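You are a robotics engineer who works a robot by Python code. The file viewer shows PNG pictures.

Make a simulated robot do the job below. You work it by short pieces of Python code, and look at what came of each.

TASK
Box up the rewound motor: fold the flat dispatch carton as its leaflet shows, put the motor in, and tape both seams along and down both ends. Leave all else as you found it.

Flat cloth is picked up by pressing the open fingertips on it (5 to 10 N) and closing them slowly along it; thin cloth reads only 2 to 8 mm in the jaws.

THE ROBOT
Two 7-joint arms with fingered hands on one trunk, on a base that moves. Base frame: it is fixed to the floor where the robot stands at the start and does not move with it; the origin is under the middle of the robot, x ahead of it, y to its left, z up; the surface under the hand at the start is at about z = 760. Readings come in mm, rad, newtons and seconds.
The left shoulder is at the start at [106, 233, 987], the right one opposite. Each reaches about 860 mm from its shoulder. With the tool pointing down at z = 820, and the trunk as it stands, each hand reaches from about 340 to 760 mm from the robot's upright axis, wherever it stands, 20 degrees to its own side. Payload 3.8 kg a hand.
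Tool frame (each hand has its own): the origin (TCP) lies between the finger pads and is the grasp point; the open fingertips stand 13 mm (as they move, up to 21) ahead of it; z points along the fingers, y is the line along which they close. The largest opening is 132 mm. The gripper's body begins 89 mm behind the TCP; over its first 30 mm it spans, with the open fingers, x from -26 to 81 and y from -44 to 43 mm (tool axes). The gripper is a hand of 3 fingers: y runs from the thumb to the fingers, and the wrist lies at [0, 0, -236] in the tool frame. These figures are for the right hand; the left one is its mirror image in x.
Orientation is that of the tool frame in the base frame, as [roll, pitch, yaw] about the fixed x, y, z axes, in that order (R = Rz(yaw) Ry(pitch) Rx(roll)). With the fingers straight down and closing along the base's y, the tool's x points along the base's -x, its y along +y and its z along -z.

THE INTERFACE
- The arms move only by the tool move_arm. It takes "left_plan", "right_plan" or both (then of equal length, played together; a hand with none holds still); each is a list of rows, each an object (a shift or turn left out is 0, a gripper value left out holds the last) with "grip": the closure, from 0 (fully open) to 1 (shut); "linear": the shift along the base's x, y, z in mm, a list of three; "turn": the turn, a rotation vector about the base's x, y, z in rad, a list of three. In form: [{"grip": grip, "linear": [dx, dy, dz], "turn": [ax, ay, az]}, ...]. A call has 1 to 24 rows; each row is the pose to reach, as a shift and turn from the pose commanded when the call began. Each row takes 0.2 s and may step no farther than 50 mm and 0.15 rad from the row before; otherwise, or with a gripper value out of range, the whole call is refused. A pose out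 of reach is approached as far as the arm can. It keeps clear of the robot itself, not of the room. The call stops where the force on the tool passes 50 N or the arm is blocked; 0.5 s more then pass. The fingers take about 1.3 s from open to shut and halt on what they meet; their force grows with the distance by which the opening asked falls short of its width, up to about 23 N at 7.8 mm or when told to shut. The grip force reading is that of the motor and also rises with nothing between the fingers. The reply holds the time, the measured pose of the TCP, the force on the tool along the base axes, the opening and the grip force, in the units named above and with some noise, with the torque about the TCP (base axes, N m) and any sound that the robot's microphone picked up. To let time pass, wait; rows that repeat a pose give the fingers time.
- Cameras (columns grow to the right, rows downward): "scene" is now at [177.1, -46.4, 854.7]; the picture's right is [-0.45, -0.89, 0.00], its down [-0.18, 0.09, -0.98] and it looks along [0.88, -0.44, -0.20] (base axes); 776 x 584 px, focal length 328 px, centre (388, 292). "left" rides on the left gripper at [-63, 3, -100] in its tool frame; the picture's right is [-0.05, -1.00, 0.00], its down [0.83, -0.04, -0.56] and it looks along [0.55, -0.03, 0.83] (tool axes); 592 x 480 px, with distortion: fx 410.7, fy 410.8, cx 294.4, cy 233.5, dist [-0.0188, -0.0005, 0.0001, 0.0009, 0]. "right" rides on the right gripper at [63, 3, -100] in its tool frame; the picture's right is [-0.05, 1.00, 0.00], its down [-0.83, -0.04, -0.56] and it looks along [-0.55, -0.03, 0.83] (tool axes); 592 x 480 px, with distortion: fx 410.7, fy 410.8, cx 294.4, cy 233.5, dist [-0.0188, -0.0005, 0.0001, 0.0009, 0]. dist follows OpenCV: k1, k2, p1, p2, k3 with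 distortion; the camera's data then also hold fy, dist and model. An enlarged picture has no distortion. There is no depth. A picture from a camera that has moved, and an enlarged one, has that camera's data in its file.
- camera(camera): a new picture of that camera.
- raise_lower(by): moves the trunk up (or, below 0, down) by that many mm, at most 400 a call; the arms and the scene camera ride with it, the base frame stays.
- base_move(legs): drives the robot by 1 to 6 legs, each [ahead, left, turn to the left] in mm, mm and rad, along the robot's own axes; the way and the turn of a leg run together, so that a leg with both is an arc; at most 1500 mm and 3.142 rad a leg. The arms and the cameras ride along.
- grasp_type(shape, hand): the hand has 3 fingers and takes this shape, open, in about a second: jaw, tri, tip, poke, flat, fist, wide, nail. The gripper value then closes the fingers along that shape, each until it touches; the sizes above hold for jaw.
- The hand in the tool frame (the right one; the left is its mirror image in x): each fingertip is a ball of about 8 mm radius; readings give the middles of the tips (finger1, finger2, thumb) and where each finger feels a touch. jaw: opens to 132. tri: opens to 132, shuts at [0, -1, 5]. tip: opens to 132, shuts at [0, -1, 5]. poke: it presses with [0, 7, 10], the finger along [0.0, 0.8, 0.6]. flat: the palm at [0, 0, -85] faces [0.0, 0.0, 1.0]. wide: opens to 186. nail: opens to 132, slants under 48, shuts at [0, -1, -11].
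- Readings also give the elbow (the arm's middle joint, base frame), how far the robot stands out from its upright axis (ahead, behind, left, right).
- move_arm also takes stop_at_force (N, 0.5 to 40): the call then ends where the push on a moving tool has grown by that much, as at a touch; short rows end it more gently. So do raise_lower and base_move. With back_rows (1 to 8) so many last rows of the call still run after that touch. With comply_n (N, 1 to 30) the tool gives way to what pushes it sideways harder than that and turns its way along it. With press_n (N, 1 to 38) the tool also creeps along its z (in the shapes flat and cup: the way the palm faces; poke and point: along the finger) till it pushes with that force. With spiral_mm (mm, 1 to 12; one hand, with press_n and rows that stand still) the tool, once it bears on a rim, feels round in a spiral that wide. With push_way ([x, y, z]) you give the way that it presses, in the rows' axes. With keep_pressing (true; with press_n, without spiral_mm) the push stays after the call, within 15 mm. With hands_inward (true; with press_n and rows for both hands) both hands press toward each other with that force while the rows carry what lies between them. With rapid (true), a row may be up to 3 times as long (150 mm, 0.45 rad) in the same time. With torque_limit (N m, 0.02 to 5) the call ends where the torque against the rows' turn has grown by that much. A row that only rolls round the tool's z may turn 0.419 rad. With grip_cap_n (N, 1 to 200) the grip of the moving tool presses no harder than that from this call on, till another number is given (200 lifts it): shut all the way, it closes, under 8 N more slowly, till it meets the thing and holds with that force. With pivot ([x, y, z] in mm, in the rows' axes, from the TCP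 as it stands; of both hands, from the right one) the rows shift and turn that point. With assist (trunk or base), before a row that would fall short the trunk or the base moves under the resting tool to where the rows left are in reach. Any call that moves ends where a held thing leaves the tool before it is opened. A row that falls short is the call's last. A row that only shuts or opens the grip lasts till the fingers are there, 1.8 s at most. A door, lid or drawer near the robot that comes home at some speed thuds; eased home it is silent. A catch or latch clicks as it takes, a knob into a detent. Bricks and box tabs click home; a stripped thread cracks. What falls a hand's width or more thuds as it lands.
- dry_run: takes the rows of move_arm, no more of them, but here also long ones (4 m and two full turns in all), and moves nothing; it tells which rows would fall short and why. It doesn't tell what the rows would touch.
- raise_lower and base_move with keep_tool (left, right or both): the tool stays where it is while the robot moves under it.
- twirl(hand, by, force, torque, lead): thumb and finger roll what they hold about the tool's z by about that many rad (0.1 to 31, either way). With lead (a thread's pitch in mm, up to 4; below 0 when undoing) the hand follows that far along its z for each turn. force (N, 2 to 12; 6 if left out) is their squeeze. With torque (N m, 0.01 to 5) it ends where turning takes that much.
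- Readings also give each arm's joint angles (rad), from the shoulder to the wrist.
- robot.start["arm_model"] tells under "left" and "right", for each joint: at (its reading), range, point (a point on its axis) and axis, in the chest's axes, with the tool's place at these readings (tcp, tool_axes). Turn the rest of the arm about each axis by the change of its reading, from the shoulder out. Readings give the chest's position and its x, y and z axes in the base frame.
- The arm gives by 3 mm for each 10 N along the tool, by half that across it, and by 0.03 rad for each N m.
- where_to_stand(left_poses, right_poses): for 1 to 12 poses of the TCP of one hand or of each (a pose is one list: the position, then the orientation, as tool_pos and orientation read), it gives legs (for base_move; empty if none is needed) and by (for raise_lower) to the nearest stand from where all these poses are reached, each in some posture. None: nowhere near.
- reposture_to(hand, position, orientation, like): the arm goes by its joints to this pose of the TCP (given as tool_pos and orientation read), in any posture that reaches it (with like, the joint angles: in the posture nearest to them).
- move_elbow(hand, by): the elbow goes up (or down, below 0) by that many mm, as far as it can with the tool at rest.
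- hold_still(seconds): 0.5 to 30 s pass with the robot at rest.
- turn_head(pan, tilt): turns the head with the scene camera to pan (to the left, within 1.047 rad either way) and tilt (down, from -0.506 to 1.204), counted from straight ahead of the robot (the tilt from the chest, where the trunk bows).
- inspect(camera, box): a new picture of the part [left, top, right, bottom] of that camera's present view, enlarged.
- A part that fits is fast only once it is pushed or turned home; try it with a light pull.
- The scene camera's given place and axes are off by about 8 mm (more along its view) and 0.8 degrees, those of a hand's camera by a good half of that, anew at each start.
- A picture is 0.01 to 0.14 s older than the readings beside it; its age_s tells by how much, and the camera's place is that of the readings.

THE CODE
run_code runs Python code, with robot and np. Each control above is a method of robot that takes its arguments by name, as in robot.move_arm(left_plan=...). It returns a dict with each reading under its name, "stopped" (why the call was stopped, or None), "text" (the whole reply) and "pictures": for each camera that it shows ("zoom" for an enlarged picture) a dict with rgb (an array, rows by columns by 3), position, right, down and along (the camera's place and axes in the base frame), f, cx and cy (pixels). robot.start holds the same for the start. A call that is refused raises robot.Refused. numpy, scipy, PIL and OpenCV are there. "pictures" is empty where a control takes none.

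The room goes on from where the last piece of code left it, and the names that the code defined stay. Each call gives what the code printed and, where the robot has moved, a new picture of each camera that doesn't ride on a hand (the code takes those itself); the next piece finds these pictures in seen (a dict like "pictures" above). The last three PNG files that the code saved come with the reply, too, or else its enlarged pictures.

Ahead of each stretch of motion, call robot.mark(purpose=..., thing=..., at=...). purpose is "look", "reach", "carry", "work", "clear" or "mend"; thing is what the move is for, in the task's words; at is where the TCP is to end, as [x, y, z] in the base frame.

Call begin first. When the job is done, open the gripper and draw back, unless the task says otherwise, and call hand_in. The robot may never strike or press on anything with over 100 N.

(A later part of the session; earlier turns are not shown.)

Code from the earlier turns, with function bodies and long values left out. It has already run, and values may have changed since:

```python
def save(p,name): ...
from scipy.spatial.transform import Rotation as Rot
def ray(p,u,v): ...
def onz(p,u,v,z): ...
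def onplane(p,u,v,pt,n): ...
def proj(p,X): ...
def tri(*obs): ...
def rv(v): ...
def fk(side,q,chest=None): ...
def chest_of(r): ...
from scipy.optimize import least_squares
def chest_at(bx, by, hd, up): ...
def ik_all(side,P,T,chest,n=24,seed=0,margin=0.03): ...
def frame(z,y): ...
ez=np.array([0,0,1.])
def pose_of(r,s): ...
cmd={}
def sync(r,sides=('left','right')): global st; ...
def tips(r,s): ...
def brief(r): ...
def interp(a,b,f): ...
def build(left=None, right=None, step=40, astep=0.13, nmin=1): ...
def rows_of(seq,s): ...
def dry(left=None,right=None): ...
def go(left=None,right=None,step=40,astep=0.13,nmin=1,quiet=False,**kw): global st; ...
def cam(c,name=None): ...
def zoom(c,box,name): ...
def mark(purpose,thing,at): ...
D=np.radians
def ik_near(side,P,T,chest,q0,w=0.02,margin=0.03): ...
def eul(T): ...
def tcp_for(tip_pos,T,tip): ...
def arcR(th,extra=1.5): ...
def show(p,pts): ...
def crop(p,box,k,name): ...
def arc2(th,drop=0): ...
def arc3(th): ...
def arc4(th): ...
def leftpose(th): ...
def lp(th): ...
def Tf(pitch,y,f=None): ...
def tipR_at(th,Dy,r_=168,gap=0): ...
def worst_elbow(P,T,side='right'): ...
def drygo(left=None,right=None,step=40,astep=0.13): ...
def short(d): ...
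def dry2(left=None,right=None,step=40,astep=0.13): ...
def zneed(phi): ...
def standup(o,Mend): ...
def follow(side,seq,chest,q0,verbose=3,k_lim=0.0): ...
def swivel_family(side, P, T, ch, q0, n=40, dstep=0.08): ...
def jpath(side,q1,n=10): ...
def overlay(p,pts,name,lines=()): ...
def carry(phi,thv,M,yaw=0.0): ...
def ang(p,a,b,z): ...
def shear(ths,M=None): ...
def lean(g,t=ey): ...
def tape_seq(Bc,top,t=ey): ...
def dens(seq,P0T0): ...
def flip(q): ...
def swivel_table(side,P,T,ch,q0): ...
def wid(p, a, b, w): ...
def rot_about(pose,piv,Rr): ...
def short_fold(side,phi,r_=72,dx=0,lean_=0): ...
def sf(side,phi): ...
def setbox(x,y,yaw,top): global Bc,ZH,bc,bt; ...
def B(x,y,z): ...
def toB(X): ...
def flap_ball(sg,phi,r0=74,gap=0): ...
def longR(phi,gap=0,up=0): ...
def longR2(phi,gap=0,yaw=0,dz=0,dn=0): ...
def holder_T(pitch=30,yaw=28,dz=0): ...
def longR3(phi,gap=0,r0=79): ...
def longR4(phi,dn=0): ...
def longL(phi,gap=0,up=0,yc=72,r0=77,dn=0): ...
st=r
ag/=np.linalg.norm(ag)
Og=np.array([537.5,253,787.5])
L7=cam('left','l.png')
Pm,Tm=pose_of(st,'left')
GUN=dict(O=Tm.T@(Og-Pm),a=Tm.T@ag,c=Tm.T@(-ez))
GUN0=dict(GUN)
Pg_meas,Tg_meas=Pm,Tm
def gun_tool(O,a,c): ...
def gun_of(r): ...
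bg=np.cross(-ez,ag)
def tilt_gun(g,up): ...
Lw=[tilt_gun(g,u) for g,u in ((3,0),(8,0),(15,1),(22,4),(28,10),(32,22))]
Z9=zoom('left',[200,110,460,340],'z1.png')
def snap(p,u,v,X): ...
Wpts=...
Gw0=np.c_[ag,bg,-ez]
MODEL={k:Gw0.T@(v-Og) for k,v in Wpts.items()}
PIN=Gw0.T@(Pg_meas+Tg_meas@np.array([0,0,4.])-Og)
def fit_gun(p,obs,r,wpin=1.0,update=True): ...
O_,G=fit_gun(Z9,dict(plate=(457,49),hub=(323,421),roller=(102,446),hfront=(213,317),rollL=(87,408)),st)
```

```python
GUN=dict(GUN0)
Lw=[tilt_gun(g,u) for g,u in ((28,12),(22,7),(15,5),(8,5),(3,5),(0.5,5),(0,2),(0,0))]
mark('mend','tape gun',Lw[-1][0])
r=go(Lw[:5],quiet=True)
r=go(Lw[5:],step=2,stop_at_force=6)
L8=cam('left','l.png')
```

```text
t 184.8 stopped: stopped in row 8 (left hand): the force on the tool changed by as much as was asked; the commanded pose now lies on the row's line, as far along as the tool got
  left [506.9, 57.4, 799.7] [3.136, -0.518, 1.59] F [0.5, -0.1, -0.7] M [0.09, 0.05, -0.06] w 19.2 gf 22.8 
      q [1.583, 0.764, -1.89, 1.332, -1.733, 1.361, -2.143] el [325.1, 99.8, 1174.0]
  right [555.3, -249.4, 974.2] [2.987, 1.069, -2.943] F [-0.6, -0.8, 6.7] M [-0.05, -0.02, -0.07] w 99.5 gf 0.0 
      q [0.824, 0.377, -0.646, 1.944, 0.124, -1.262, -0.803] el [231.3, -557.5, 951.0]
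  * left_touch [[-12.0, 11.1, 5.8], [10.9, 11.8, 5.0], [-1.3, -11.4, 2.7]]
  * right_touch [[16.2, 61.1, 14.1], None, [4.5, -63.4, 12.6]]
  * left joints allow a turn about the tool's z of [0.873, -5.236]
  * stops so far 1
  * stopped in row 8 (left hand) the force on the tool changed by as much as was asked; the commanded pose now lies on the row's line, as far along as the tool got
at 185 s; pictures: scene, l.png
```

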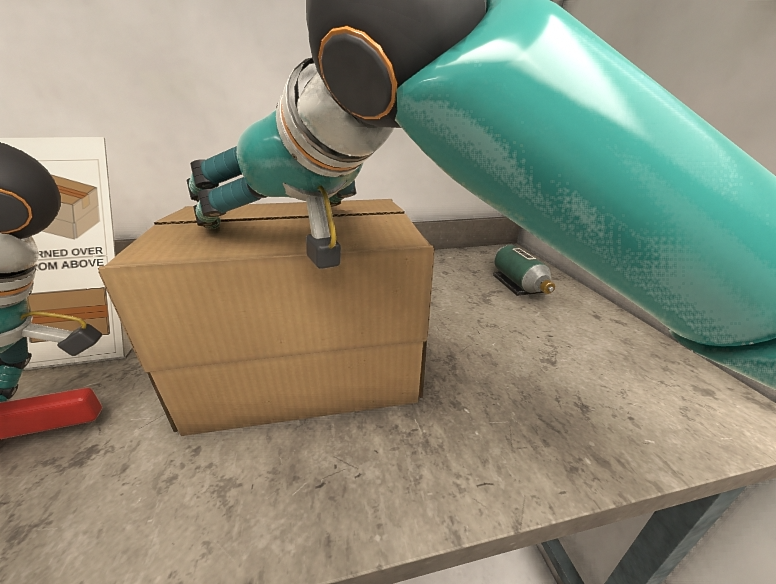

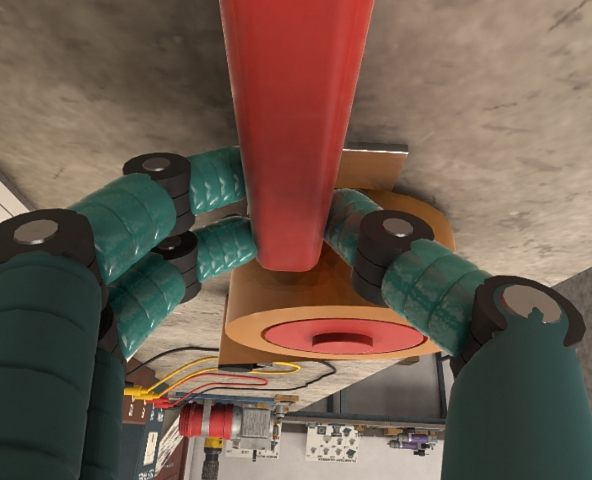

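```python
sync(st)
mark('work','carton long flaps',cmd['right'][0])
r=go(right=[(None,None,None)]*8,press_n=15,push_way=[0,0,-1],keep_pressing=True)
print([toB(x) for x in tips(r,'right')])
P,T=cmd['left']
mark('mend','tape gun',P+ez*60)
r=go(left=[(P,T,0.6),(P,T,0.6),(P+ez*25,T,0.3),(P+ez*62+np.array([-14,12,0]),T,0.0)],step=25)
L8=cam('left','l.png')
```

```text
t 186.7 stopped: None
  left [506.8, 57.4, 798.3] [3.137, -0.522, 1.594] F [0.9, -1.2, 2.1] M [0.05, 0.06, -0.11] w 19.2 gf 22.9 
      q [1.578, 0.759, -1.89, 1.325, -1.731, 1.363, -2.142] el [321.1, 98.8, 1171.9]
  right [556.4, -248.7, 969.8] [2.975, 1.083, -2.957] F [-0.4, -0.1, 15.7] M [0.05, -0.09, -0.07] w 98.4 gf 0.0 
      q [0.808, 0.375, -0.651, 1.936, 0.103, -1.237, -0.796] el [232.2, -562.7, 950.4]
  * left_mean force [0.96, 0.22, 0.03]
  * left_touch [[-12.3, 11.6, 5.4], [12.3, 10.9, 4.8], [0.4, -10.4, 3.8]]
  * right_mean force [0.31, -0.46, 12.03]
  * right_still pressing with 15
  * right_touch [[16.4, 61.2, 13.3], None, [5.1, -65.1, 12.9]]
  * right joints allow a turn about the tool's z of [1.571, -4.363]
  * stops so far 1
[array([-25.25,  69.04,   9.39]), array([-14.08,  72.19,  30.85]), array([ 27.04, -36.44,  11.62])]
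t 189.2 stopped: None
  left [491.6, 68.5, 860.7] [3.134, -0.522, 1.597] F [0.7, 1.0, -0.5] M [0.02, 0.02, 0.01] w 123.1 gf 0.1 
      q [1.681, 0.899, -1.874, 1.515, -1.705, 1.438, -2.122] el [307.6, 129.0, 1216.5]
  right [556.1, -248.9, 970.0] [2.975, 1.083, -2.957] F [-0.1, -0.2, 14.8] M [0.05, -0.07, -0.05] w 99.1 gf 0.1 
      q [0.808, 0.375, -0.651, 1.937, 0.105, -1.237, -0.796] el [232.2, -562.7, 950.4]
  * right_still pressing with 15
  * right_touch [[16.4, 62.1, 14.2], None, [5.8, -64.5, 13.5]]
  * left joints allow a turn about the tool's z of [0.873, -5.236]
  * stops so far 1
at 189 s; pictures: scene, l.png
```

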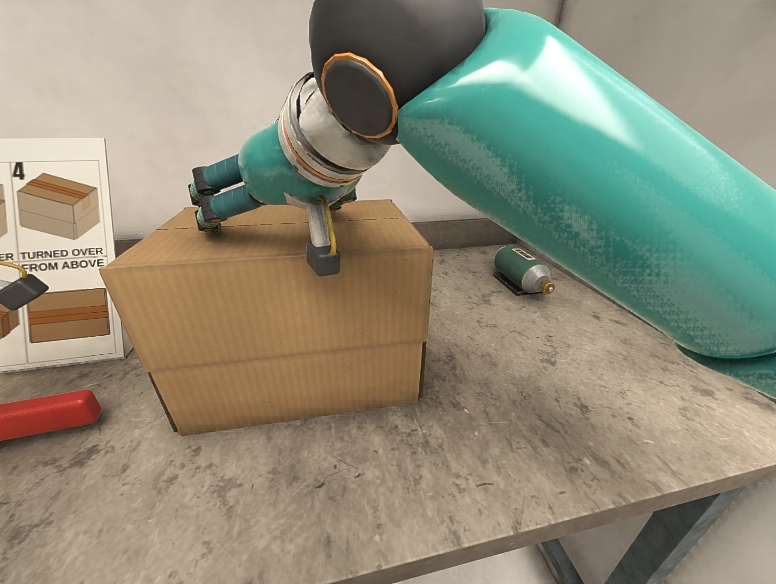

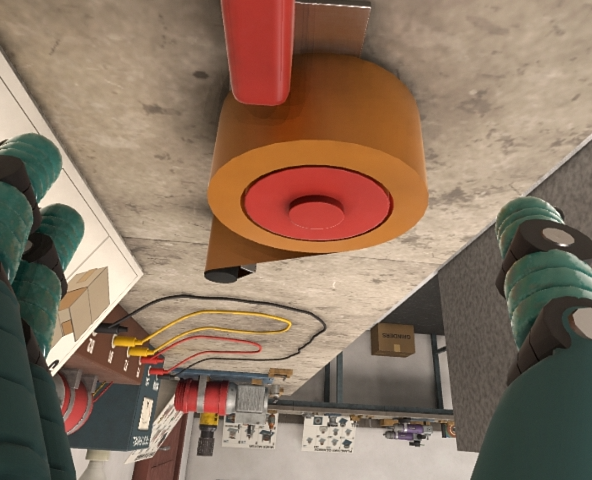

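```python
hub=onz(L8,317,213,815.4); rol=onz(L8,221,276,812); print(hub,rol,onz(L8,261,104,803),onz(L8,370,5,763),onz(L8,208,195,812),onz(L8,428,195,812))
def fit_flat(p,obs):
    def pose(x):
        G=rv([0,0,x[2]])@Gw0; return np.array([x[0],x[1],Og[2]]),G
    def res(x):
        O_,G=pose(x); return np.concatenate([proj(p,O_+G@MODEL[n])[0]-np.array(uv) for n,uv in obs.items()])
    s=least_squares(res,[Og[0],Og[1],0],x_scale=[1,1,.01]); print('flat fit',s.x[:2],np.degrees(s.x[2]),np.abs(s.fun).max()); return pose(s.x)
Of,Gf=fit_flat(L8,dict(hub=(317,213),roller=(221,276),hfront=(261,104),plate=(370,5)))
setbox(551,-264,-5.0,953)
RC=np.array([106.4,62,0.])
def set_roll_grasp(tau,psi,cz=-5):
    global GUN
    u=np.array([np.cos(D(psi)),np.sin(D(psi)),0]); c=np.array([0,0,1.]); z=c*np.cos(D(tau))-u*np.sin(D(tau)); T=frame(z,-np.cross(c,u))
    P=RC+c*cz-T@np.array([0,0,4.])+c*2
    GUN=dict(O=T.T@(-P),a=T.T@np.array([1.,0,0]),c=T.T@c)
def segdist(p1,q1,p2,q2):
    s=np.linspace(0,1,15)[:,None]; A_=p1+(q1-p1)*s; B_=p2+(q2-p2)*s
    return np.linalg.norm(A_[:,None]-B_[None],axis=2).min()
def caps(side,P,T,el):
    sg=1 if side=='right' else -1; f=lambda *v:P+T@np.array(v,float)
    return dict(fore=(el,f(0,0,-236),50),wrist=(f(0,0,-236),f(0,0,-237),55),hand=(f(0,0,-110),f(0,0,-190),45),cam=(f(sg*68,0,-102),f(sg*69,0,-102),22),box=(f(-sg*42,0,-100),f(-sg*42,0,-130),14),
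                f=(f(0,65,-30),f(0,35,-90),22),th=(f(0,-65,-30),f(0,-35,-90),13))
def clearance(PL,TL_,eL,PR,TR_,eR):
    a=caps('left',PL,TL_,eL); b=caps('right',PR,TR_,eR)
    return min((round(segdist(x[0],x[1],y[0],y[1])-x[2]-y[2]),i,j) for i,x in a.items() for j,y in b.items())
def GP(y,z,g,x=0): return gun_tool(B(x,y,z),lean(g,bt),bc)+(None,)
ch=chest_of(st); PR,TRh=pose_of(st,'right'); eR=np.array(st['right_elbow'])
keys=[(-60,110,10),(-175,70,10),(-175,-55,10),(-144,-55,10),(-144,0,10),(-131,12,10),(-75,12,10)]
for tau,psi in ((40,0),(45,12),(50,15),(40,-15)):
    set_roll_grasp(tau,psi); print('tau,psi',tau,psi)
    Pk,Tk=gun_tool(Of,Gf[:,0],Gf[:,2]); print('  pick',Pk.round(),'cam corner',(Pk+Tk@np.array([-81,0,-100])).round(),'wrist',(Pk-Tk[:,2]*236).round())
    q=st['left_joint angles']; cur=cmd['left']
    for w in [(Pk,Tk,None),(Pk+ez*250,Tk,None),GP(200,110,10)]+[GP(*k) for k in keys]:
        f=follow('left',dens([w],cur),ch,q,0); q=f[-1][0]; cur=w[:2]
        print('   ',w[0].round(),q,f[-1][1].round(),round(max(x[2] for x in f),3),clearance(w[0],w[1],f[-1][1],PR,TRh,eR))
```

```text
[477.33 141.3  815.4 ] [535.25 249.37 812.  ] [505.64  82.15 803.  ] [465.64  65.86 763.  ] [530.98 136.23 812.  ] [427.17 123.71 812.  ]
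flat fit [534.37 253.87] 1.0668366648947962 3.3332654734545315
tau,psi 40 0
  pick [477. 142. 794.] cam corner [482.  16. 818.] wrist [483.  -9. 974.]
    [477. 142. 794.] [ 1.55  0.85 -1.99  1.41 -1.85  1.4  -2.08] [ 310.  130. 1175.] 0.0 (113, 'wrist', 'f')
    [ 477.  142. 1044.] [ 2.    1.14 -1.91  1.65 -1.65  1.74 -2.29] [ 260.  168. 1316.] 0.0 (196, 'cam', 'f')
    [ 559. -106. 1181.] [ 2.07  1.27 -1.56  2.   -1.92  1.   -0.19] [ 225.  191. 1342.] 0.0 (171, 'th', 'box')
    [ 536. -365. 1181.] [ 2.21  0.53 -1.52  1.61 -1.94  1.21  0.13] [ 302.  -31. 1361.] 0.0 (85, 'box', 'wrist')
    [ 526. -480. 1141.] [ 2.22  0.16 -1.53  1.23 -1.96  1.21  0.14] [ 290. -146. 1325.] 0.0 (104, 'f', 'wrist')
    [ 526. -480. 1016.] [ 2.05  0.06 -1.68  1.27 -2.15  1.12  0.35] [ 305. -158. 1262.] 0.0 (16, 'fore', 'wrist')
    [ 529. -449. 1016.] [ 2.05  0.16 -1.69  1.4  -2.18  1.13  0.39] [ 315. -129. 1272.] 0.0 (5, 'fore', 'wrist')
    [ 529. -449. 1071.] [ 2.13  0.21 -1.63  1.4  -2.09  1.15  0.31] [ 309. -122. 1302.] 0.0 (41, 'hand', 'wrist')
    [ 530. -436. 1083.] [ 2.14  0.26 -1.62  1.45 -2.07  1.16  0.3 ] [ 310. -108. 1312.] 0.0 (41, 'hand', 'wrist')
    [ 535. -380. 1083.] [ 2.12  0.43 -1.65  1.64 -2.12  1.15  0.34] [ 318.  -55. 1322.] 0.0 (12, 'box', 'wrist')
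tau,psi 45 12
  pick [476. 142. 793.] cam corner [455.  16. 807.] wrist [448. -22. 960.]
    [476. 142. 793.] [ 1.57  0.85 -2.07  1.54 -2.02  1.39 -2.06] [ 311.  129. 1179.] 0.0 (110, 'wrist', 'f')
    [ 476.  142. 1043.] [ 2.04  1.16 -1.98  1.82 -1.78  1.7  -2.34] [ 252.  172. 1325.] 0.0 (196, 'cam', 'f')
    [ 559. -107. 1181.] [ 2.14  1.16 -1.6   1.91 -1.82  1.17 -0.35] [ 241.  160. 1358.] 0.0 (159, 'th', 'box')
    [ 536. -366. 1181.] [ 2.27  0.43 -1.54  1.42 -1.78  1.32 -0.12] [ 293.  -68. 1368.] 0.0 (96, 'box', 'wrist')
    [ 526. -480. 1141.] [ 2.27  0.03 -1.54  0.96 -1.77  1.31 -0.18] [ 269. -187. 1321.] 0.0 (117, 'f', 'wrist')
    [ 526. -480. 1016.] [ 2.1  -0.05 -1.68  1.04 -1.92  1.2   0.03] [ 285. -193. 1262.] 0.0 (37, 'fore', 'wrist')
    [ 529. -449. 1016.] [ 2.1   0.06 -1.7   1.2  -1.94  1.19  0.09] [ 299. -163. 1276.] 0.0 (31, 'fore', 'wrist')
    [ 529. -449. 1071.] [ 2.18  0.11 -1.64  1.2  -1.87  1.24  0.01] [ 293. -157. 1304.] 0.0 (63, 'box', 'fore')
    [ 530. -437. 1083.] [ 2.19  0.16 -1.64  1.25 -1.86  1.24  0.01] [ 296. -143. 1315.] 0.0 (62, 'box', 'wrist')
    [ 535. -381. 1083.] [ 2.18  0.33 -1.66  1.47 -1.9   1.23  0.06] [ 308.  -90. 1330.] 0.0 (28, 'box', 'wrist')
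tau,psi 50 15
  pick [476. 142. 793.] cam corner [448.  17. 795.] wrist [436. -34. 945.]
    [476. 142. 793.] [ 1.57  0.8  -2.11  1.55 -2.08  1.44 -2.02] [ 316.  117. 1173.] 0.0 (107, 'wrist', 'f')
    [ 476.  142. 1043.] [ 2.06  1.13 -2.03  1.87 -1.85  1.71 -2.3 ] [ 257.  164. 1328.] 0.0 (194, 'cam', 'f')
    [ 559. -107. 1182.] [ 2.17  1.11 -1.6   1.82 -1.72  1.24 -0.45] [ 249.  145. 1364.] 0.0 (158, 'th', 'box')
    [ 536. -366. 1182.] [ 2.28  0.38 -1.55  1.3  -1.66  1.37 -0.25] [ 290.  -85. 1369.] 0.0 (106, 'box', 'wrist')
    [ 526. -481. 1142.] [ 2.28 -0.05 -1.54  0.77 -1.65  1.35 -0.35] [ 257. -208. 1314.] 0.0 (122, 'f', 'wrist')
    [ 526. -481. 1017.] [ 2.12 -0.1  -1.68  0.89 -1.78  1.22 -0.15] [ 276. -207. 1258.] 0.0 (47, 'fore', 'wrist')
    [ 529. -450. 1017.] [ 2.12  0.02 -1.7   1.08 -1.8   1.21 -0.07] [ 292. -176. 1275.] 0.0 (43, 'fore', 'wrist')
    [ 529. -450. 1072.] [ 2.19  0.06 -1.64  1.06 -1.74  1.27 -0.15] [ 286. -171. 1302.] 0.0 (68, 'f', 'hand')
    [ 530. -437. 1084.] [ 2.2   0.11 -1.63  1.12 -1.73  1.28 -0.14] [ 290. -157. 1313.] 0.0 (67, 'f', 'hand')
    [ 535. -381. 1084.] [ 2.19  0.3  -1.66  1.36 -1.77  1.25 -0.08] [ 304. -102. 1331.] 0.0 (38, 'box', 'wrist')
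tau,psi 40 -15
  pick [478. 143. 794.] cam corner [515.  22. 818.] wrist [523.  -2. 974.]
    [478. 143. 794.] [ 1.52  0.78 -1.95  1.19 -1.69  1.48 -2.05] [ 317.  113. 1158.] 0.0 (118, 'wrist', 'f')
    [ 478.  143. 1044.] [ 1.97  1.05 -1.91  1.45 -1.53  1.83 -2.18] [ 278.  148. 1307.] 0.0 (199, 'cam', 'f')
    [ 559. -106. 1181.] [ 1.99  1.36 -1.53  2.01 -1.88  0.79 -0.1 ] [ 208.  216. 1325.] 0.001 (188, 'th', 'box')
    [ 536. -365. 1181.] [ 2.14  0.64 -1.49  1.72 -2.05  1.07  0.35] [ 308.    8. 1348.] 0.0 (80, 'f', 'box')
    [ 526. -479. 1141.] [ 2.15  0.27 -1.5   1.4  -2.09  1.08  0.41] [ 308. -106. 1319.] 0.0 (89, 'hand', 'wrist')
    [ 526. -479. 1016.] [ 1.97  0.18 -1.64  1.42 -2.35  1.02  0.62] [ 323. -118. 1251.] 0.0 (-10, 'fore', 'wrist')
    [ 529. -448. 1016.] [ 1.96  0.27 -1.66  1.54 -2.38  1.03  0.65] [ 331.  -89. 1257.] 0.0 (-24, 'wrist', 'wrist')
    [ 529. -448. 1071.] [ 2.05  0.32 -1.6   1.55 -2.26  1.04  0.57] [ 324.  -82. 1291.] 0.0 (20, 'hand', 'wrist')
    [ 530. -435. 1083.] [ 2.06  0.37 -1.6   1.59 -2.24  1.04  0.55] [ 324.  -69. 1300.] 0.0 (23, 'hand', 'wrist')
    [ 535. -380. 1083.] [ 2.03  0.54 -1.62  1.75 -2.28  1.03  0.57] [ 326.  -15. 1306.] 0.0 (5, 'box', 'wrist')
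at 189 s; pictures: none, as the robot has not moved
```

```python
set_roll_grasp(50,15)
Of,Gf=fit_flat(L8,dict(hub=(317,213),roller=(221,276),hfront=(261,104),plate=(370,5)))
Pk,Tk=gun_tool(Of,Gf[:,0],Gf[:,2]); print(Pk,hub)
mark('reach','tape gun',Pk)
r=go(left=[(Pk-Tk[:,2]*45+ez*14,Tk,0.0),(Pk,Tk,0.0)],step=18)
L9=cam('left','l.png')
```

```text
flat fit [534.37 253.87] 1.0668366648947962 3.3332654734545315
[476.07 142.05 793.07] [477.33 141.3  815.4 ]
t 191.3 stopped: None
  left [475.8, 139.7, 789.9] [3.141, -0.876, 1.359] F [0.3, -0.6, 1.6] M [0.0, 0.0, 0.02] w 132.1 gf 0.0 
      q [1.567, 0.796, -2.11, 1.539, -2.075, 1.443, -2.019] el [319.7, 117.2, 1168.5]
  right [556.2, -248.9, 969.9] [2.974, 1.083, -2.957] F [0.3, -1.2, 14.6] M [0.06, -0.07, -0.04] w 98.8 gf 0.0 
      q [0.808, 0.375, -0.651, 1.937, 0.105, -1.237, -0.796] el [232.2, -562.7, 950.4]
  * right_still pressing with 15
  * right_touch [[16.1, 61.3, 14.7], None, [4.7, -64.5, 12.8]]
  * left joints allow a turn about the tool's z of [1.047, -5.585]
  * stops so far 1
at 191 s; pictures: scene, l.png
```

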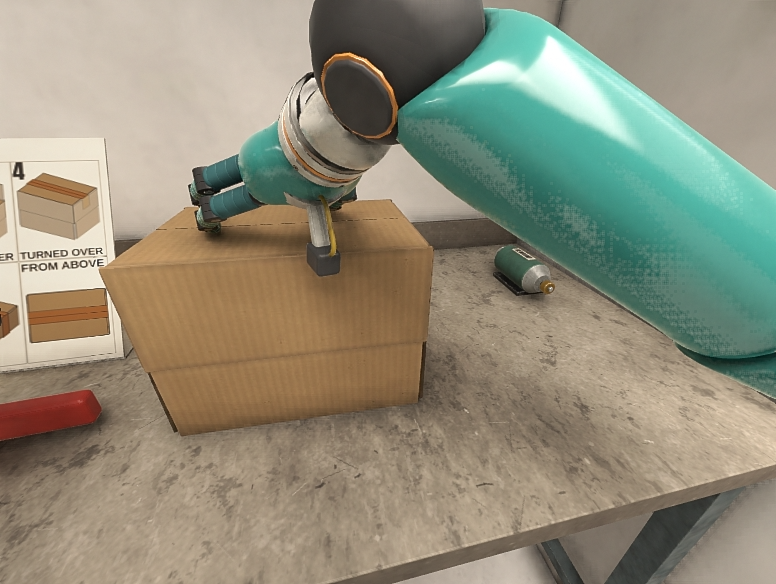

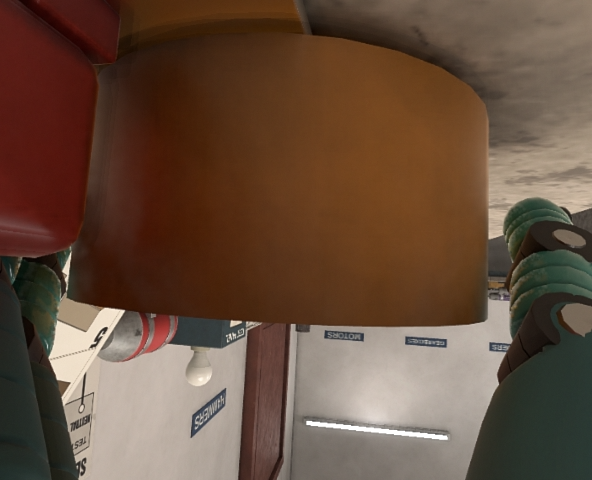

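```python
P,T=cmd['left']
mark('reach','tape gun',P)
r=go([(P+ez*2,T,0.3),(P+ez*2,T,1.0),(P+ez*2,T,1.0),(P+ez*2,T,1.0)])
print(r['left_fingertips'],tips(r,'left'))
L9=cam('left','l0.png'); Pm,Tm=pose_of(r,'left'); Pk_meas=(Pm,Tm)
mark('carry','tape gun',P+ez*28)
r=go([(P+ez*28,T,None)]+[(None,None,None)]*4,step=6)
L10=cam('left','l.png')
```

```text
t 193.6 stopped: None
  left [475.3, 141.2, 792.6] [3.139, -0.873, 1.363] F [-0.6, 0.5, 0.0] M [0.0, 0.01, 0.0] w 97.7 gf 22.5 
      q [1.573, 0.801, -2.11, 1.548, -2.075, 1.443, -2.018] el [314.7, 114.7, 1169.1]
  right [556.1, -248.8, 969.9] [2.975, 1.083, -2.957] F [-0.2, 0.1, 15.0] M [-0.01, -0.12, -0.12] w 98.9 gf 0.0 
      q [0.808, 0.375, -0.651, 1.937, 0.103, -1.239, -0.796] el [232.2, -562.7, 950.4]
  * left_mean force [-0.75, 0.31, 0.35]
  * left_touch [[-10.9, 52.6, 5.0], [10.7, 51.2, 4.0], [0.2, -54.1, -1.1]]
  * right_mean force [0.56, -0.53, 15.42]
  * right_still pressing with 15
  * right_touch [[16.3, 61.2, 13.3], None, [5.0, -65.6, 13.7]]
  * left joints allow a turn about the tool's z of [1.047, -5.585]
  * stops so far 1
[[-12.0, 57.7, 5.0], [11.9, 56.2, 5.4], [-0.8, -60.6, 3.5]] [[530.95 125.39 780.29]
 [532.71 141.02 798.34]
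 [416.48 155.94 789.64]]
t 195.4 stopped: None
  left [474.0, 142.1, 818.7] [-3.141, -0.876, 1.36] F [0.2, -0.7, -4.2] M [0.07, 0.07, 0.0] w 97.7 gf 23.1 
      q [1.623, 0.845, -2.105, 1.613, -2.056, 1.477, -2.028] el [314.5, 122.7, 1187.3]
  right [555.9, -248.8, 970.0] [2.974, 1.08, -2.953] F [-0.2, -1.8, 14.8] M [0.05, -0.04, -0.02] w 99.7 gf 0.1 
      q [0.808, 0.377, -0.651, 1.939, 0.108, -1.237, -0.798] el [232.2, -562.7, 950.4]
  * left_mean force [-0.42, -0.01, -3.91]
  * left_touch [[-10.7, 52.4, 5.5], [11.1, 51.3, 3.8], [0.1, -55.4, -0.9]]
  * right_mean force [-0.51, -1.7, 14.9]
  * right_still pressing with 15
  * right_touch [[16.6, 60.5, 14.6], None, [5.1, -64.3, 13.0]]
  * left joints allow a turn about the tool's z of [1.047, -5.585]
  * stops so far 1
at 195 s; pictures: scene, l0.png, l.png
```

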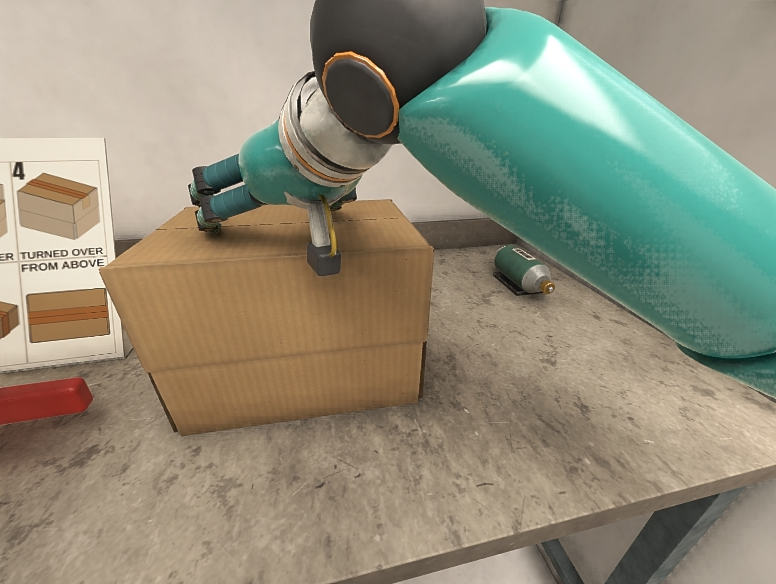

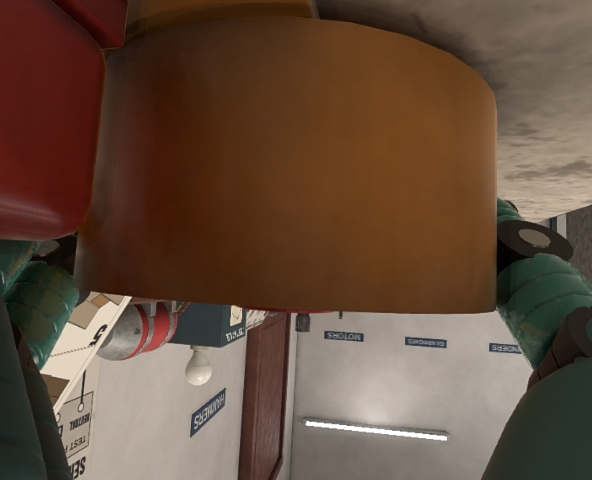

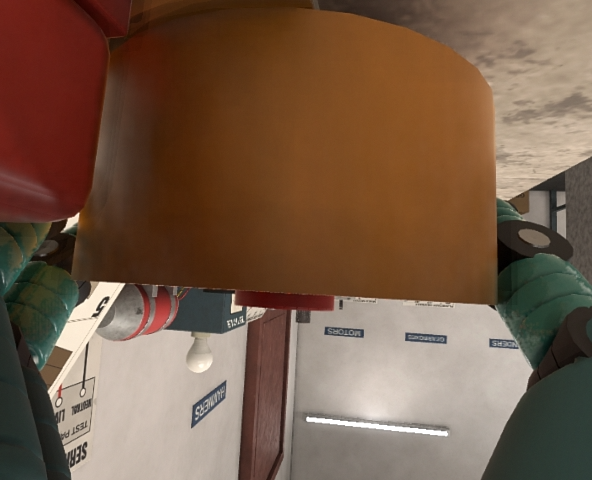

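```python
Pm,Tm=Pk_meas
Of2=Of+(np.array([Pm[0],Pm[1],0])+Tm@np.array([0,-1.8,4.])*[1,1,0]-(Of+Gf@RC)*[1,1,0])*0   # keep the measured place
GUN=dict(O=Tm.T@(Of-Pm),a=Tm.T@Gf[:,0],c=Tm.T@Gf[:,2]); GUN0=dict(GUN); print(GUN)
PIN=Gf.T@(Pm+Tm@np.array([0,0,4.])-Of); print(PIN)
Pu,Tu,_=GP(230,110,10); print(Pu)
Pmid=np.array([490,95,1010.])
Lw=[(cmd['left'][0]+ez*50,interp(cmd['left'],(Pu,Tu),0.12)[1],None),(Pmid,interp(cmd['left'],(Pu,Tu),0.8)[1],None),(np.array([515,30,1090.]),Tu,None)]
for P,T in dens(Lw,cmd['left'])[::2]:
    O=P+T@GUN['O']; a=T@GUN['a']; b=np.cross(T@GUN['c'],a); print(P.round(),'roller',O.round(),'handle end',(O+298*a+38*b).round())
print(short(dry2(Lw)))
mark('carry','tape gun',Lw[-1][0])
r=go(Lw,step=25,astep=0.11)
L10=cam('left','l.png')
```

```text
{'O': array([74.76, 34.31, 97.18]), 'a': array([-0.62,  0.25, -0.74]), 'c': array([-0.77, -0.  ,  0.64])}
[107.21  62.83  -2.53]
[ 562.17  -77.77 1182.54]
[476. 142. 846.] roller [528. 258. 835.] handle end [521. -42. 858.]
[477. 138. 883.] roller [514. 258. 859.] handle end [544. -33. 930.]
[480. 130. 906.] roller [504. 249. 867.] handle end [562. -20. 987.]
[482. 122. 929.] roller [495. 237. 875.] handle end [ 572.   -1. 1042.]
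[484. 115. 952.] roller [489. 221. 882.] handle end [ 574.   24. 1092.]
[487. 107. 975.] roller [486. 201. 890.] handle end [ 568.   51. 1137.]
[489.  99. 998.] roller [487. 179. 900.] handle end [ 555.   80. 1175.]
[ 496.   79. 1030.] roller [497. 144. 921.] handle end [ 543.   93. 1213.]
[ 509.   46. 1070.] roller [514.  97. 953.] handle end [ 532.   90. 1253.]
every row is in reach
t 200.4 stopped: None
  left [514.0, 29.9, 1089.2] [3.056, 0.691, 3.001] F [-0.5, 0.8, -3.9] M [-0.01, 0.0, 0.03] w 97.6 gf 22.8 
      q [1.92, 1.546, -1.597, 2.136, -1.892, 1.063, -0.529] el [163.2, 253.6, 1304.3]
  right [556.1, -248.6, 970.0] [2.976, 1.08, -2.953] F [0.1, -0.8, 14.3] M [0.04, -0.08, -0.06] w 99.0 gf 0.1 
      q [0.817, 0.377, -0.648, 1.948, 0.106, -1.25, -0.798] el [229.6, -560.7, 945.3]
  * left_touch [[-11.2, 52.8, 5.8], [11.0, 50.5, 4.6], [0.3, -54.7, -0.5]]
  * right_still pressing with 15
  * right_touch [[16.1, 60.4, 13.8], None, [4.7, -65.5, 13.2]]
  * left joints allow a turn about the tool's z of [2.443, -3.491]
  * stops so far 1
at 200 s; pictures: scene, l.png
```

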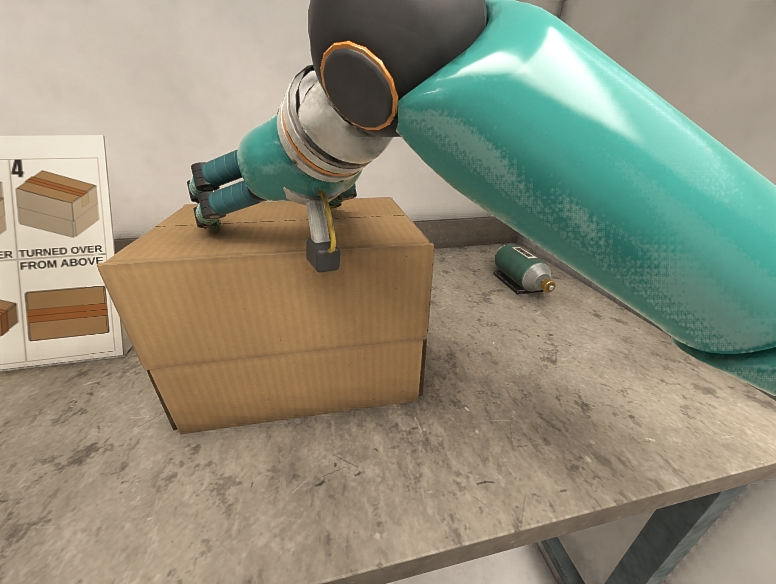

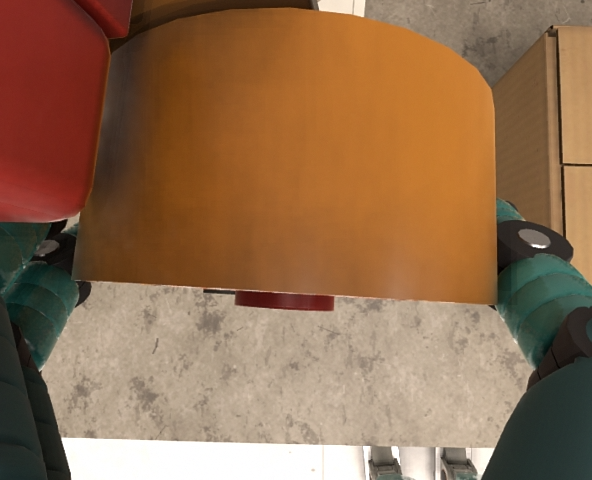

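```python
Lw=[GP(220,90,10),GP(-60,90,10),GP(-140,70,10),GP(-166,35,10),GP(-168,-10,10),GP(-168,-45,10)]
print(short(dry2(Lw+[GP(-144,-55,10),GP(-144,0,10),GP(-131,12,10),GP(-70,12,10)])))
mark('carry','tape gun',Lw[-1][0])
r=go(Lw,step=30)
L10=cam('left','l.png'); S17=cam('scene')
O,a,c=gun_of(r); print(toB(O),proj(S17,[O-c*25,O+c*25]))
```

```text
every row is in reach
t 206.4 stopped: None
  left [525.5, -474.2, 1026.0] [3.054, 0.691, 2.999] F [-0.6, -1.3, -3.4] M [-0.02, 0.04, 0.0] w 97.6 gf 23.1 
      q [2.087, -0.042, -1.581, 0.963, -1.864, 1.278, -0.133] el [290.2, -190.0, 1255.8]
  right [556.2, -248.7, 970.1] [2.976, 1.081, -2.955] F [-1.8, 0.1, 15.4] M [-0.04, -0.11, -0.15] w 99.6 gf 0.1 
      q [0.815, 0.377, -0.649, 1.944, 0.105, -1.244, -0.798] el [229.6, -560.7, 945.3]
  * left_touch [[-10.5, 53.8, 6.5], [11.2, 51.2, 3.9], [-0.7, -55.2, -0.2]]
  * right_still pressing with 15
  * right_touch [[15.4, 61.4, 14.7], None, [5.0, -65.2, 12.8]]
  * left joints allow a turn about the tool's z of [2.793, -3.491]
  * stops so far 1
[  -2.55 -169.13  -46.93] [[449.4  262.09]
 [436.5  246.73]]
at 206 s; pictures: scene, l.png
```

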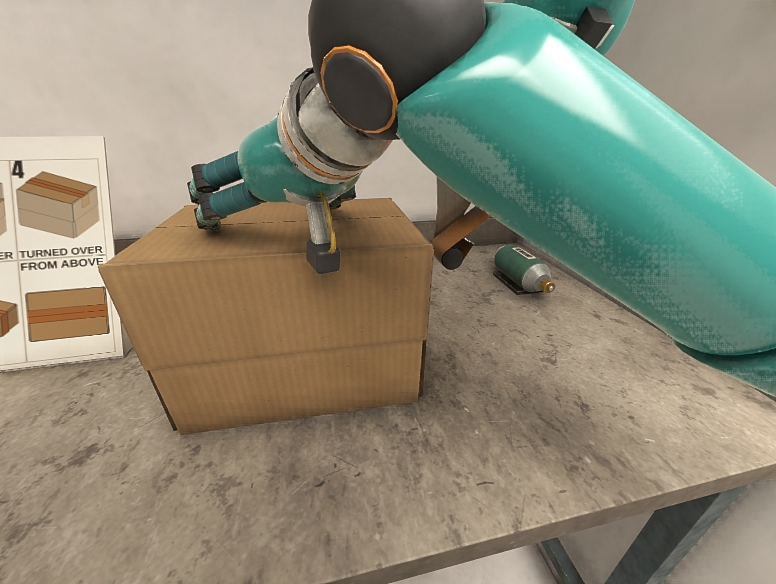

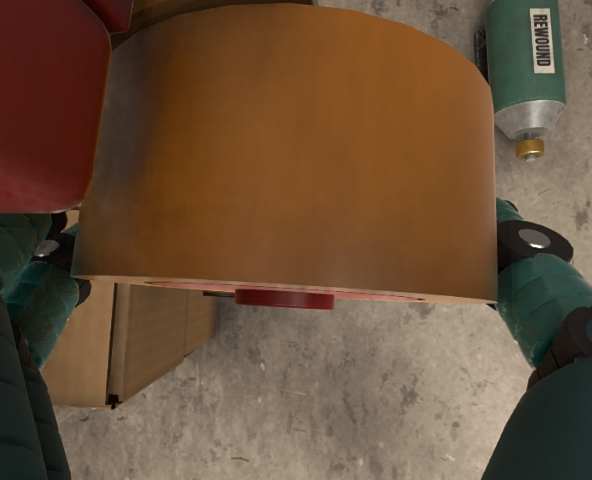

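```python
Za=zoom('scene',[385,180,515,278],'z1.png'); Zb=zoom('left',[90,250,290,420],'z2.png')
overlay(Za,[O-c*25,O+c*25,B(0,-128,0),B(-92,-131.5,-2),B(92,-131.5,-2)],'z1.png'); overlay(Zb,[O-c*25,B(-92,-131.5,-2),B(-92,-131.5,-105)],'z2.png')
```

```text
at 206 s; pictures: z1.png, z2.png
```

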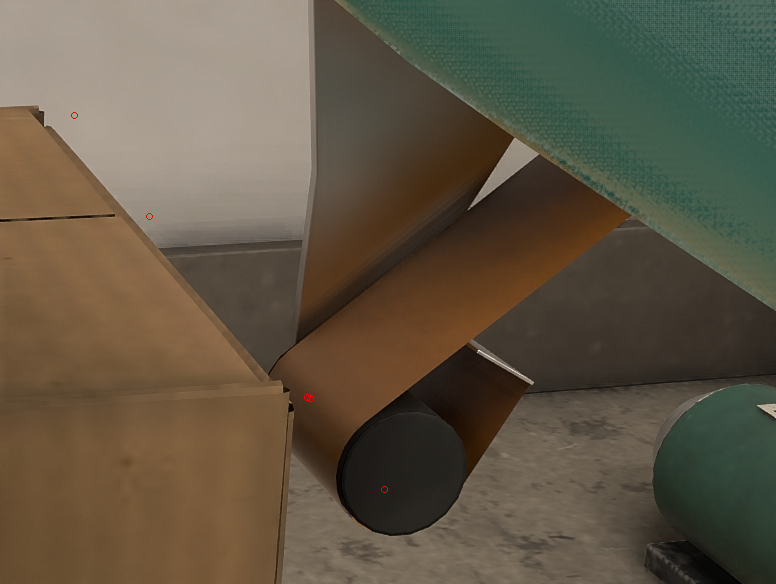

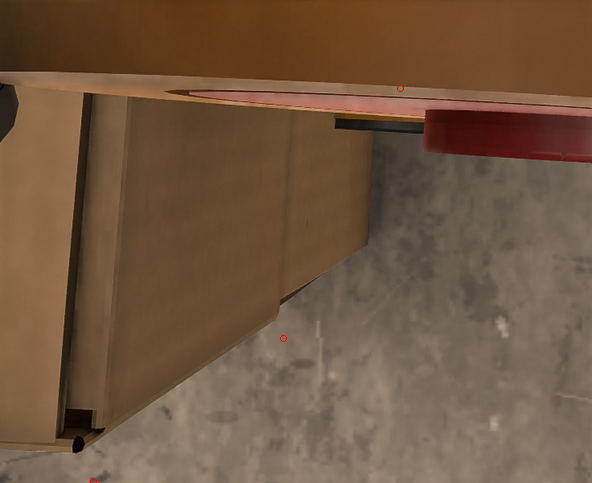

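```python
Rn,e=tri((Za,403,472),(Zb,388,127)); print('roller near face',toB(Rn),e)
Cn,e=tri((Za,291,410),(Zb,102,431)); print('end wall near top corner',toB(Cn),e)
Cl,e=tri((Za,277,384),(Zb,74,450)); print('near wall top right corner',toB(Cl),e)
print('seam end',toB(onz(Za,115,215,953)),'far corner',toB(onz(Za,40,107,953)),'end wall far top',toB(onz(Za,50,127,949.5)))
print('left cam: end wall top',toB(onz(Zb,130,100,Cn[2])),toB(onz(Zb,106,425,Cn[2])),'flap edge',toB(onz(Zb,84,95,953)),toB(onz(Zb,58,440,953)))
print('roller radius',np.linalg.norm(onplane(Za,341,472,Rn,bc)-onplane(Za,465,472,Rn,bc))/2, np.linalg.norm(onplane(Za,403,410,Rn,bc)-onplane(Za,403,534,Rn,bc))/2)
print('blade tip',toB(onplane(Za,533,383,Rn+bc*0.5,bc)),'blade root',toB(onplane(Za,478,352,Rn+bc*0.5,bc)))
print('predicted near face',toB(O-c*25))
print(cmd['left'][0],pose_of(st,'left')[0])
```

```text
roller near face [ -35.29 -168.87  -39.91] [0.5, 0.5]
end wall near top corner [ -85.4  -130.58   -6.19] [0.2, 0.2]
near wall top right corner [ -86.97 -127.96   -1.4 ] [0.1, 0.1]
seam end [   2.13 -121.89    0.  ] far corner [  92.44 -123.55    0.  ] end wall far top [  87.75 -125.04   -3.5 ]
left cam: end wall top [ -30.55 -130.59   -6.19] [ -84.34 -130.94   -6.19] flap edge [ -29.8  -125.46    0.  ] [ -85.12 -125.97    0.  ]
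roller radius 12.115060577589954 12.571068020352985
blade tip [ -34.79 -192.98  -24.32] blade root [ -34.79 -181.6   -17.69]
predicted near face [ -27.55 -169.11  -46.8 ]
[ 527.49 -474.25 1027.54] [ 525.5 -474.2 1026. ]
at 206 s; pictures: none, as the robot has not moved
```

```python
import inspect as _i
print(GUN); print(GUN0)
print(cmd)
p=cam('scene','s.png'); pl=cam('left','l.png'); pr=cam('right','r.png')
```

```text
{'O': array([74.76, 34.31, 97.18]), 'a': array([-0.62,  0.25, -0.74]), 'c': array([-0.77, -0.  ,  0.64])}
{'O': array([74.76, 34.31, 97.18]), 'a': array([-0.62,  0.25, -0.74]), 'c': array([-0.77, -0.  ,  0.64])}
{'left': (array([ 527.49, -474.25, 1027.54]), array([[-0.76,  0.09,  0.65],
       [ 0.11,  0.99,  0.  ],
       [-0.64,  0.08, -0.76]])), 'right': (array([ 556.4, -248.7,  969.8]), array([[-0.46, -0.32,  0.83],
       [-0.09,  0.94,  0.32],
       [-0.88,  0.08, -0.46]]))}
at 206 s; pictures: s.png, l.png, r.png
```

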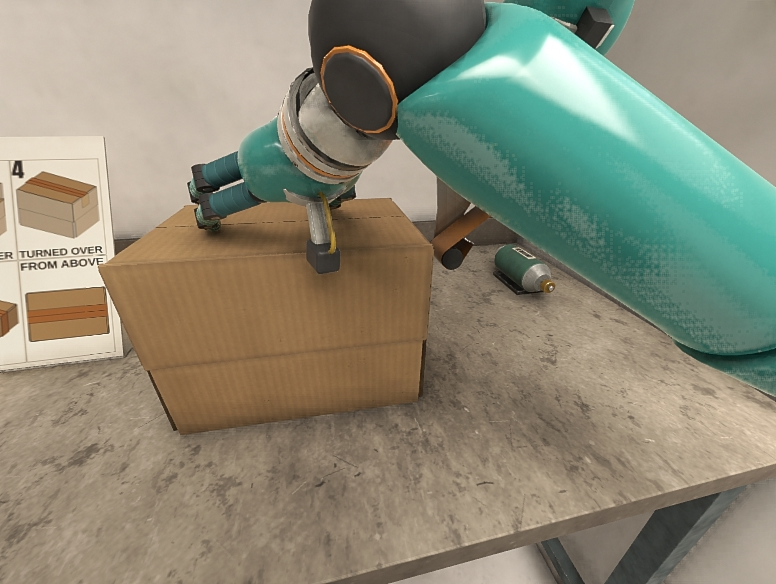

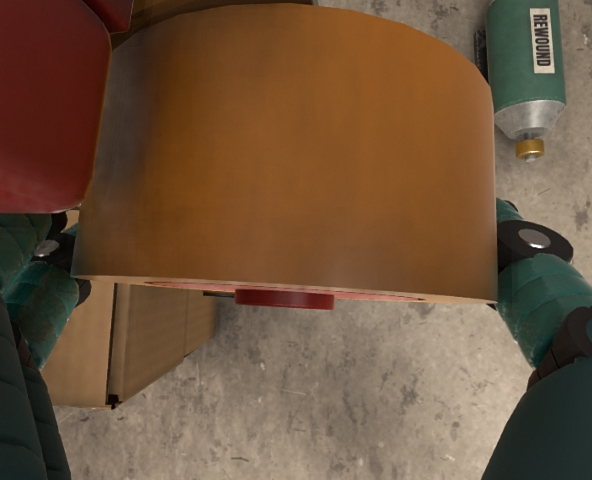

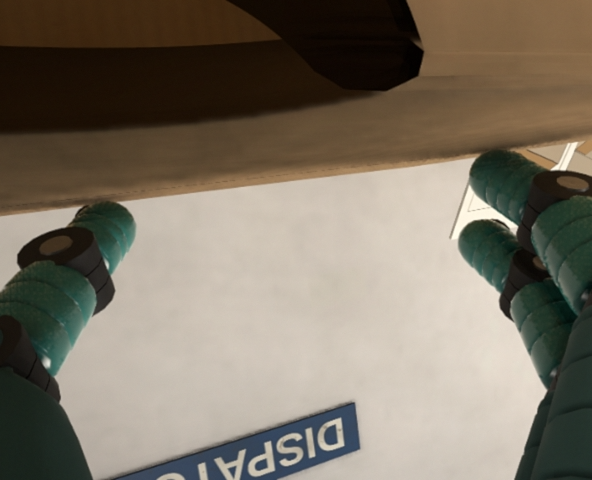

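```python
z1=zoom('scene',[385,180,515,278],'z1.png'); z2=zoom('left',[90,250,290,420],'z2.png')
r=robot.hold_still(seconds=0.5) if False else st
O,a,c=gun_of(st); print(toB(O),a,c)
print(MODEL if not hasattr(MODEL,'keys') else {k:MODEL[k] for k in MODEL})
```

```text
[  -2.55 -169.13  -46.93] [0.02 0.18 0.98] [ 1.   -0.09 -0.01]
{'plate': array([185.33,  76.81,  24.5 ]), 'hub': array([106.38,  61.75, -27.71]), 'roller': array([  0.42,  -1.24, -23.13]), 'hfront': array([171.07,  35.22, -15.86]), 'rollL': array([116.15,   7.65, -23.83])}
at 206 s; pictures: z1.png, z2.png
```

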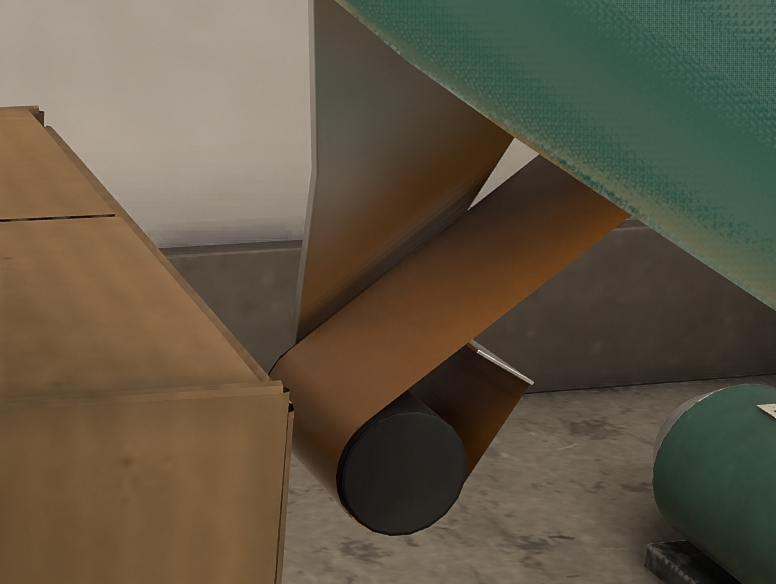

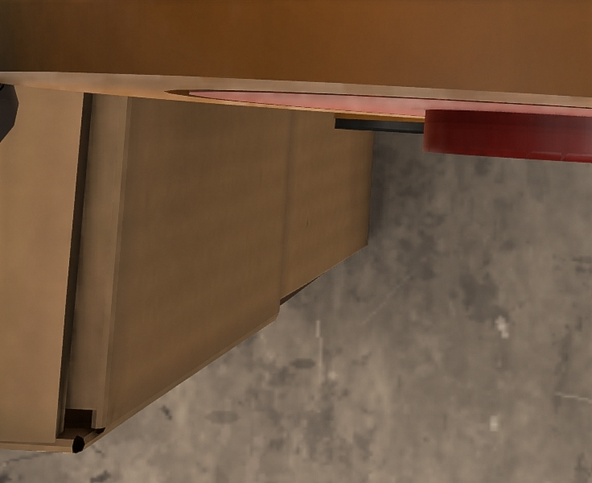

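```python
P,T=pose_of(st,'left')
O,a,c=gun_of(st)
R4=rv(bt*D(3.5))
a2=R4@a; c2=R4@c; print(a2,c2, 'a.bc',a2@bc)
O2=B(-9.5,-169,-43)
GUN=dict(O=T.T@(O2-P),a=T.T@a2,c=T.T@c2)
XS=2.5
path=[GP(-150,-60,10,XS),GP(-143,-60,10,XS),GP(-143,-5,10,XS),GP(-131,12,10,XS),GP(-70,12,10,XS)]
for w in path: print(w[0].round(1),eul(w[1]))
print(short(dry2(left=path)))
```

```text
[0.08 0.18 0.98] [ 0.99 -0.09 -0.07] a.bc 0.06508095755582763
[ 531.4 -456.6 1008.5] [3.0374372751813645, 0.7564683643819254, 2.9884975134150533]
[ 532.  -449.7 1008.5] [3.0374372751813645, 0.7564683643819254, 2.9884975134150533]
[ 532.  -449.7 1063.5] [3.0374372751813645, 0.7564683643819254, 2.9884975134150533]
[ 533.1 -437.7 1080.5] [3.0374372751813645, 0.7564683643819254, 2.9884975134150533]
[ 538.4 -376.9 1080.5] [3.0374372751813645, 0.7564683643819254, 2.9884975134150533]
every row is in reach
at 206 s; pictures: scene
```

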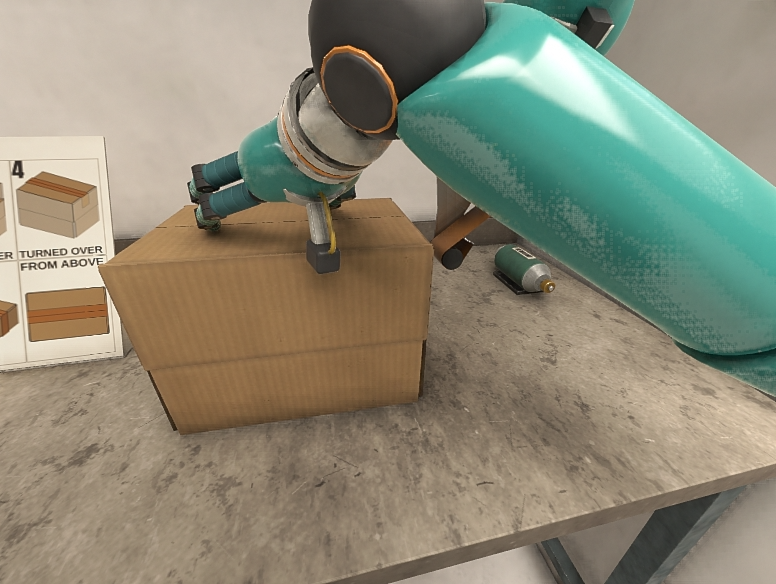

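```python
ch=chest_of(st); seq=dens(path,cmd['left'])
fo=follow('left',seq,ch,st['left_joint angles'],verbose=2)
PR,TR=pose_of(st,'right')
for w,f in zip(seq,fo): print(toB(w[0]).round(),clearance(w[0],w[1],f[1],PR,TR,np.array(st['right_elbow'])))
print(clearance(*pose_of(st,'left'),np.array(st['left_elbow']),PR,TR,np.array(st['right_elbow'])))
brief(st)
```

```text
    left 0 [ 2.07  0.01 -1.65  1.09 -1.95  1.25 -0.01] [ 297. -176. 1255.] 
    left 2 [ 2.1   0.05 -1.62  1.13 -1.92  1.27 -0.03] [ 298. -166. 1273.] 
    left 4 [ 2.16  0.13 -1.58  1.18 -1.88  1.31 -0.08] [ 298. -151. 1299.] 
    left 6 [ 2.14  0.32 -1.6   1.43 -1.91  1.3  -0.02] [ 314.  -91. 1314.] 
[  -3. -194.   56.] (26, 'fore', 'wrist')
[  -3. -187.   56.] (25, 'fore', 'wrist')
[  -3. -187.   83.] (47, 'fore', 'wrist')
[  -3. -187.  111.] (63, 'f', 'hand')
[  -3. -175.  128.] (65, 'f', 'hand')
[  -3. -144.  128.] (46, 'box', 'wrist')
[  -3. -114.  128.] (30, 'box', 'wrist')
(47, 'fore', 'wrist')
t 206.4 stopped: None
  left [525.5, -474.2, 1026.0] [3.054, 0.691, 2.999] F [-0.6, -1.3, -3.4] M [-0.02, 0.04, 0.0] w 97.6 gf 23.1 
      q [2.087, -0.042, -1.581, 0.963, -1.864, 1.278, -0.133] el [290.2, -190.0, 1255.8]
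  right [556.2, -248.7, 970.1] [2.976, 1.081, -2.955] F [-1.8, 0.1, 15.4] M [-0.04, -0.11, -0.15] w 99.6 gf 0.1 
      q [0.815, 0.377, -0.649, 1.944, 0.105, -1.244, -0.798] el [229.6, -560.7, 945.3]
  * left_touch [[-10.5, 53.8, 6.5], [11.2, 51.2, 3.9], [-0.7, -55.2, -0.2]]
  * right_still pressing with 15
  * right_touch [[15.4, 61.4, 14.7], None, [5.0, -65.2, 12.8]]
  * left joints allow a turn about the tool's z of [2.793, -3.491]
  * stops so far 1
at 206 s; pictures: none, as the robot has not moved
```

```python
w=GP(-147,-60,10,XS)
mark('work','tape the first seam: stick the tape on the end wall',GP(-143,-60,10,XS)[0])
r=go(left=[w],step=15,quiet=True)
F0=np.array(r['left_force']); print(F0, toB(gun_of(r)[0]))
r=robot.move_arm(left_plan=[{'linear':[0,0,0]}]*4,press_n=3,push_way=list(map(float,bt))); sync(r,('left',)); brief(r)
print(toB(gun_of(r)[0]))
z1=zoom('scene',[370,180,500,290],'z1.png'); z2=zoom('left',[90,250,290,420],'z2.png')
```

```text
[ 0.5  0.1 -5.4] [   0.65 -148.6   -61.06]
t 208.6 stopped: None
  left [530.8, -450.3, 1008.3] [3.05, 0.748, 2.995] F [0.4, 0.3, -4.5] M [-0.04, 0.03, 0.0] w 97.6 gf 23.1 
      q [2.063, 0.037, -1.646, 1.134, -1.953, 1.25, 0.0] el [303.7, -163.7, 1260.6]
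  right [556.5, -248.6, 969.9] [2.976, 1.082, -2.956] F [0.3, 0.1, 15.4] M [0.02, -0.1, -0.11] w 98.9 gf 0.1 
      q [0.815, 0.375, -0.649, 1.943, 0.103, -1.244, -0.798] el [234.0, -559.6, 950.0]
  * left_mean force [-0.31, 0.29, -3.98]
  * left_touch [[-10.3, 53.0, 5.6], [11.1, 50.6, 3.6], [-0.7, -55.0, -1.1]]
  * right_mean force [-0.31, -0.17, 15.23]
  * right_still pressing with 15
  * right_touch [[16.6, 61.0, 12.2], None, [4.8, -65.4, 12.7]]
  * left joints allow a turn about the tool's z of [2.967, -3.316]
  * stops so far 1
[   0.38 -144.76  -60.66]
at 209 s; pictures: scene, z1.png, z2.png
```

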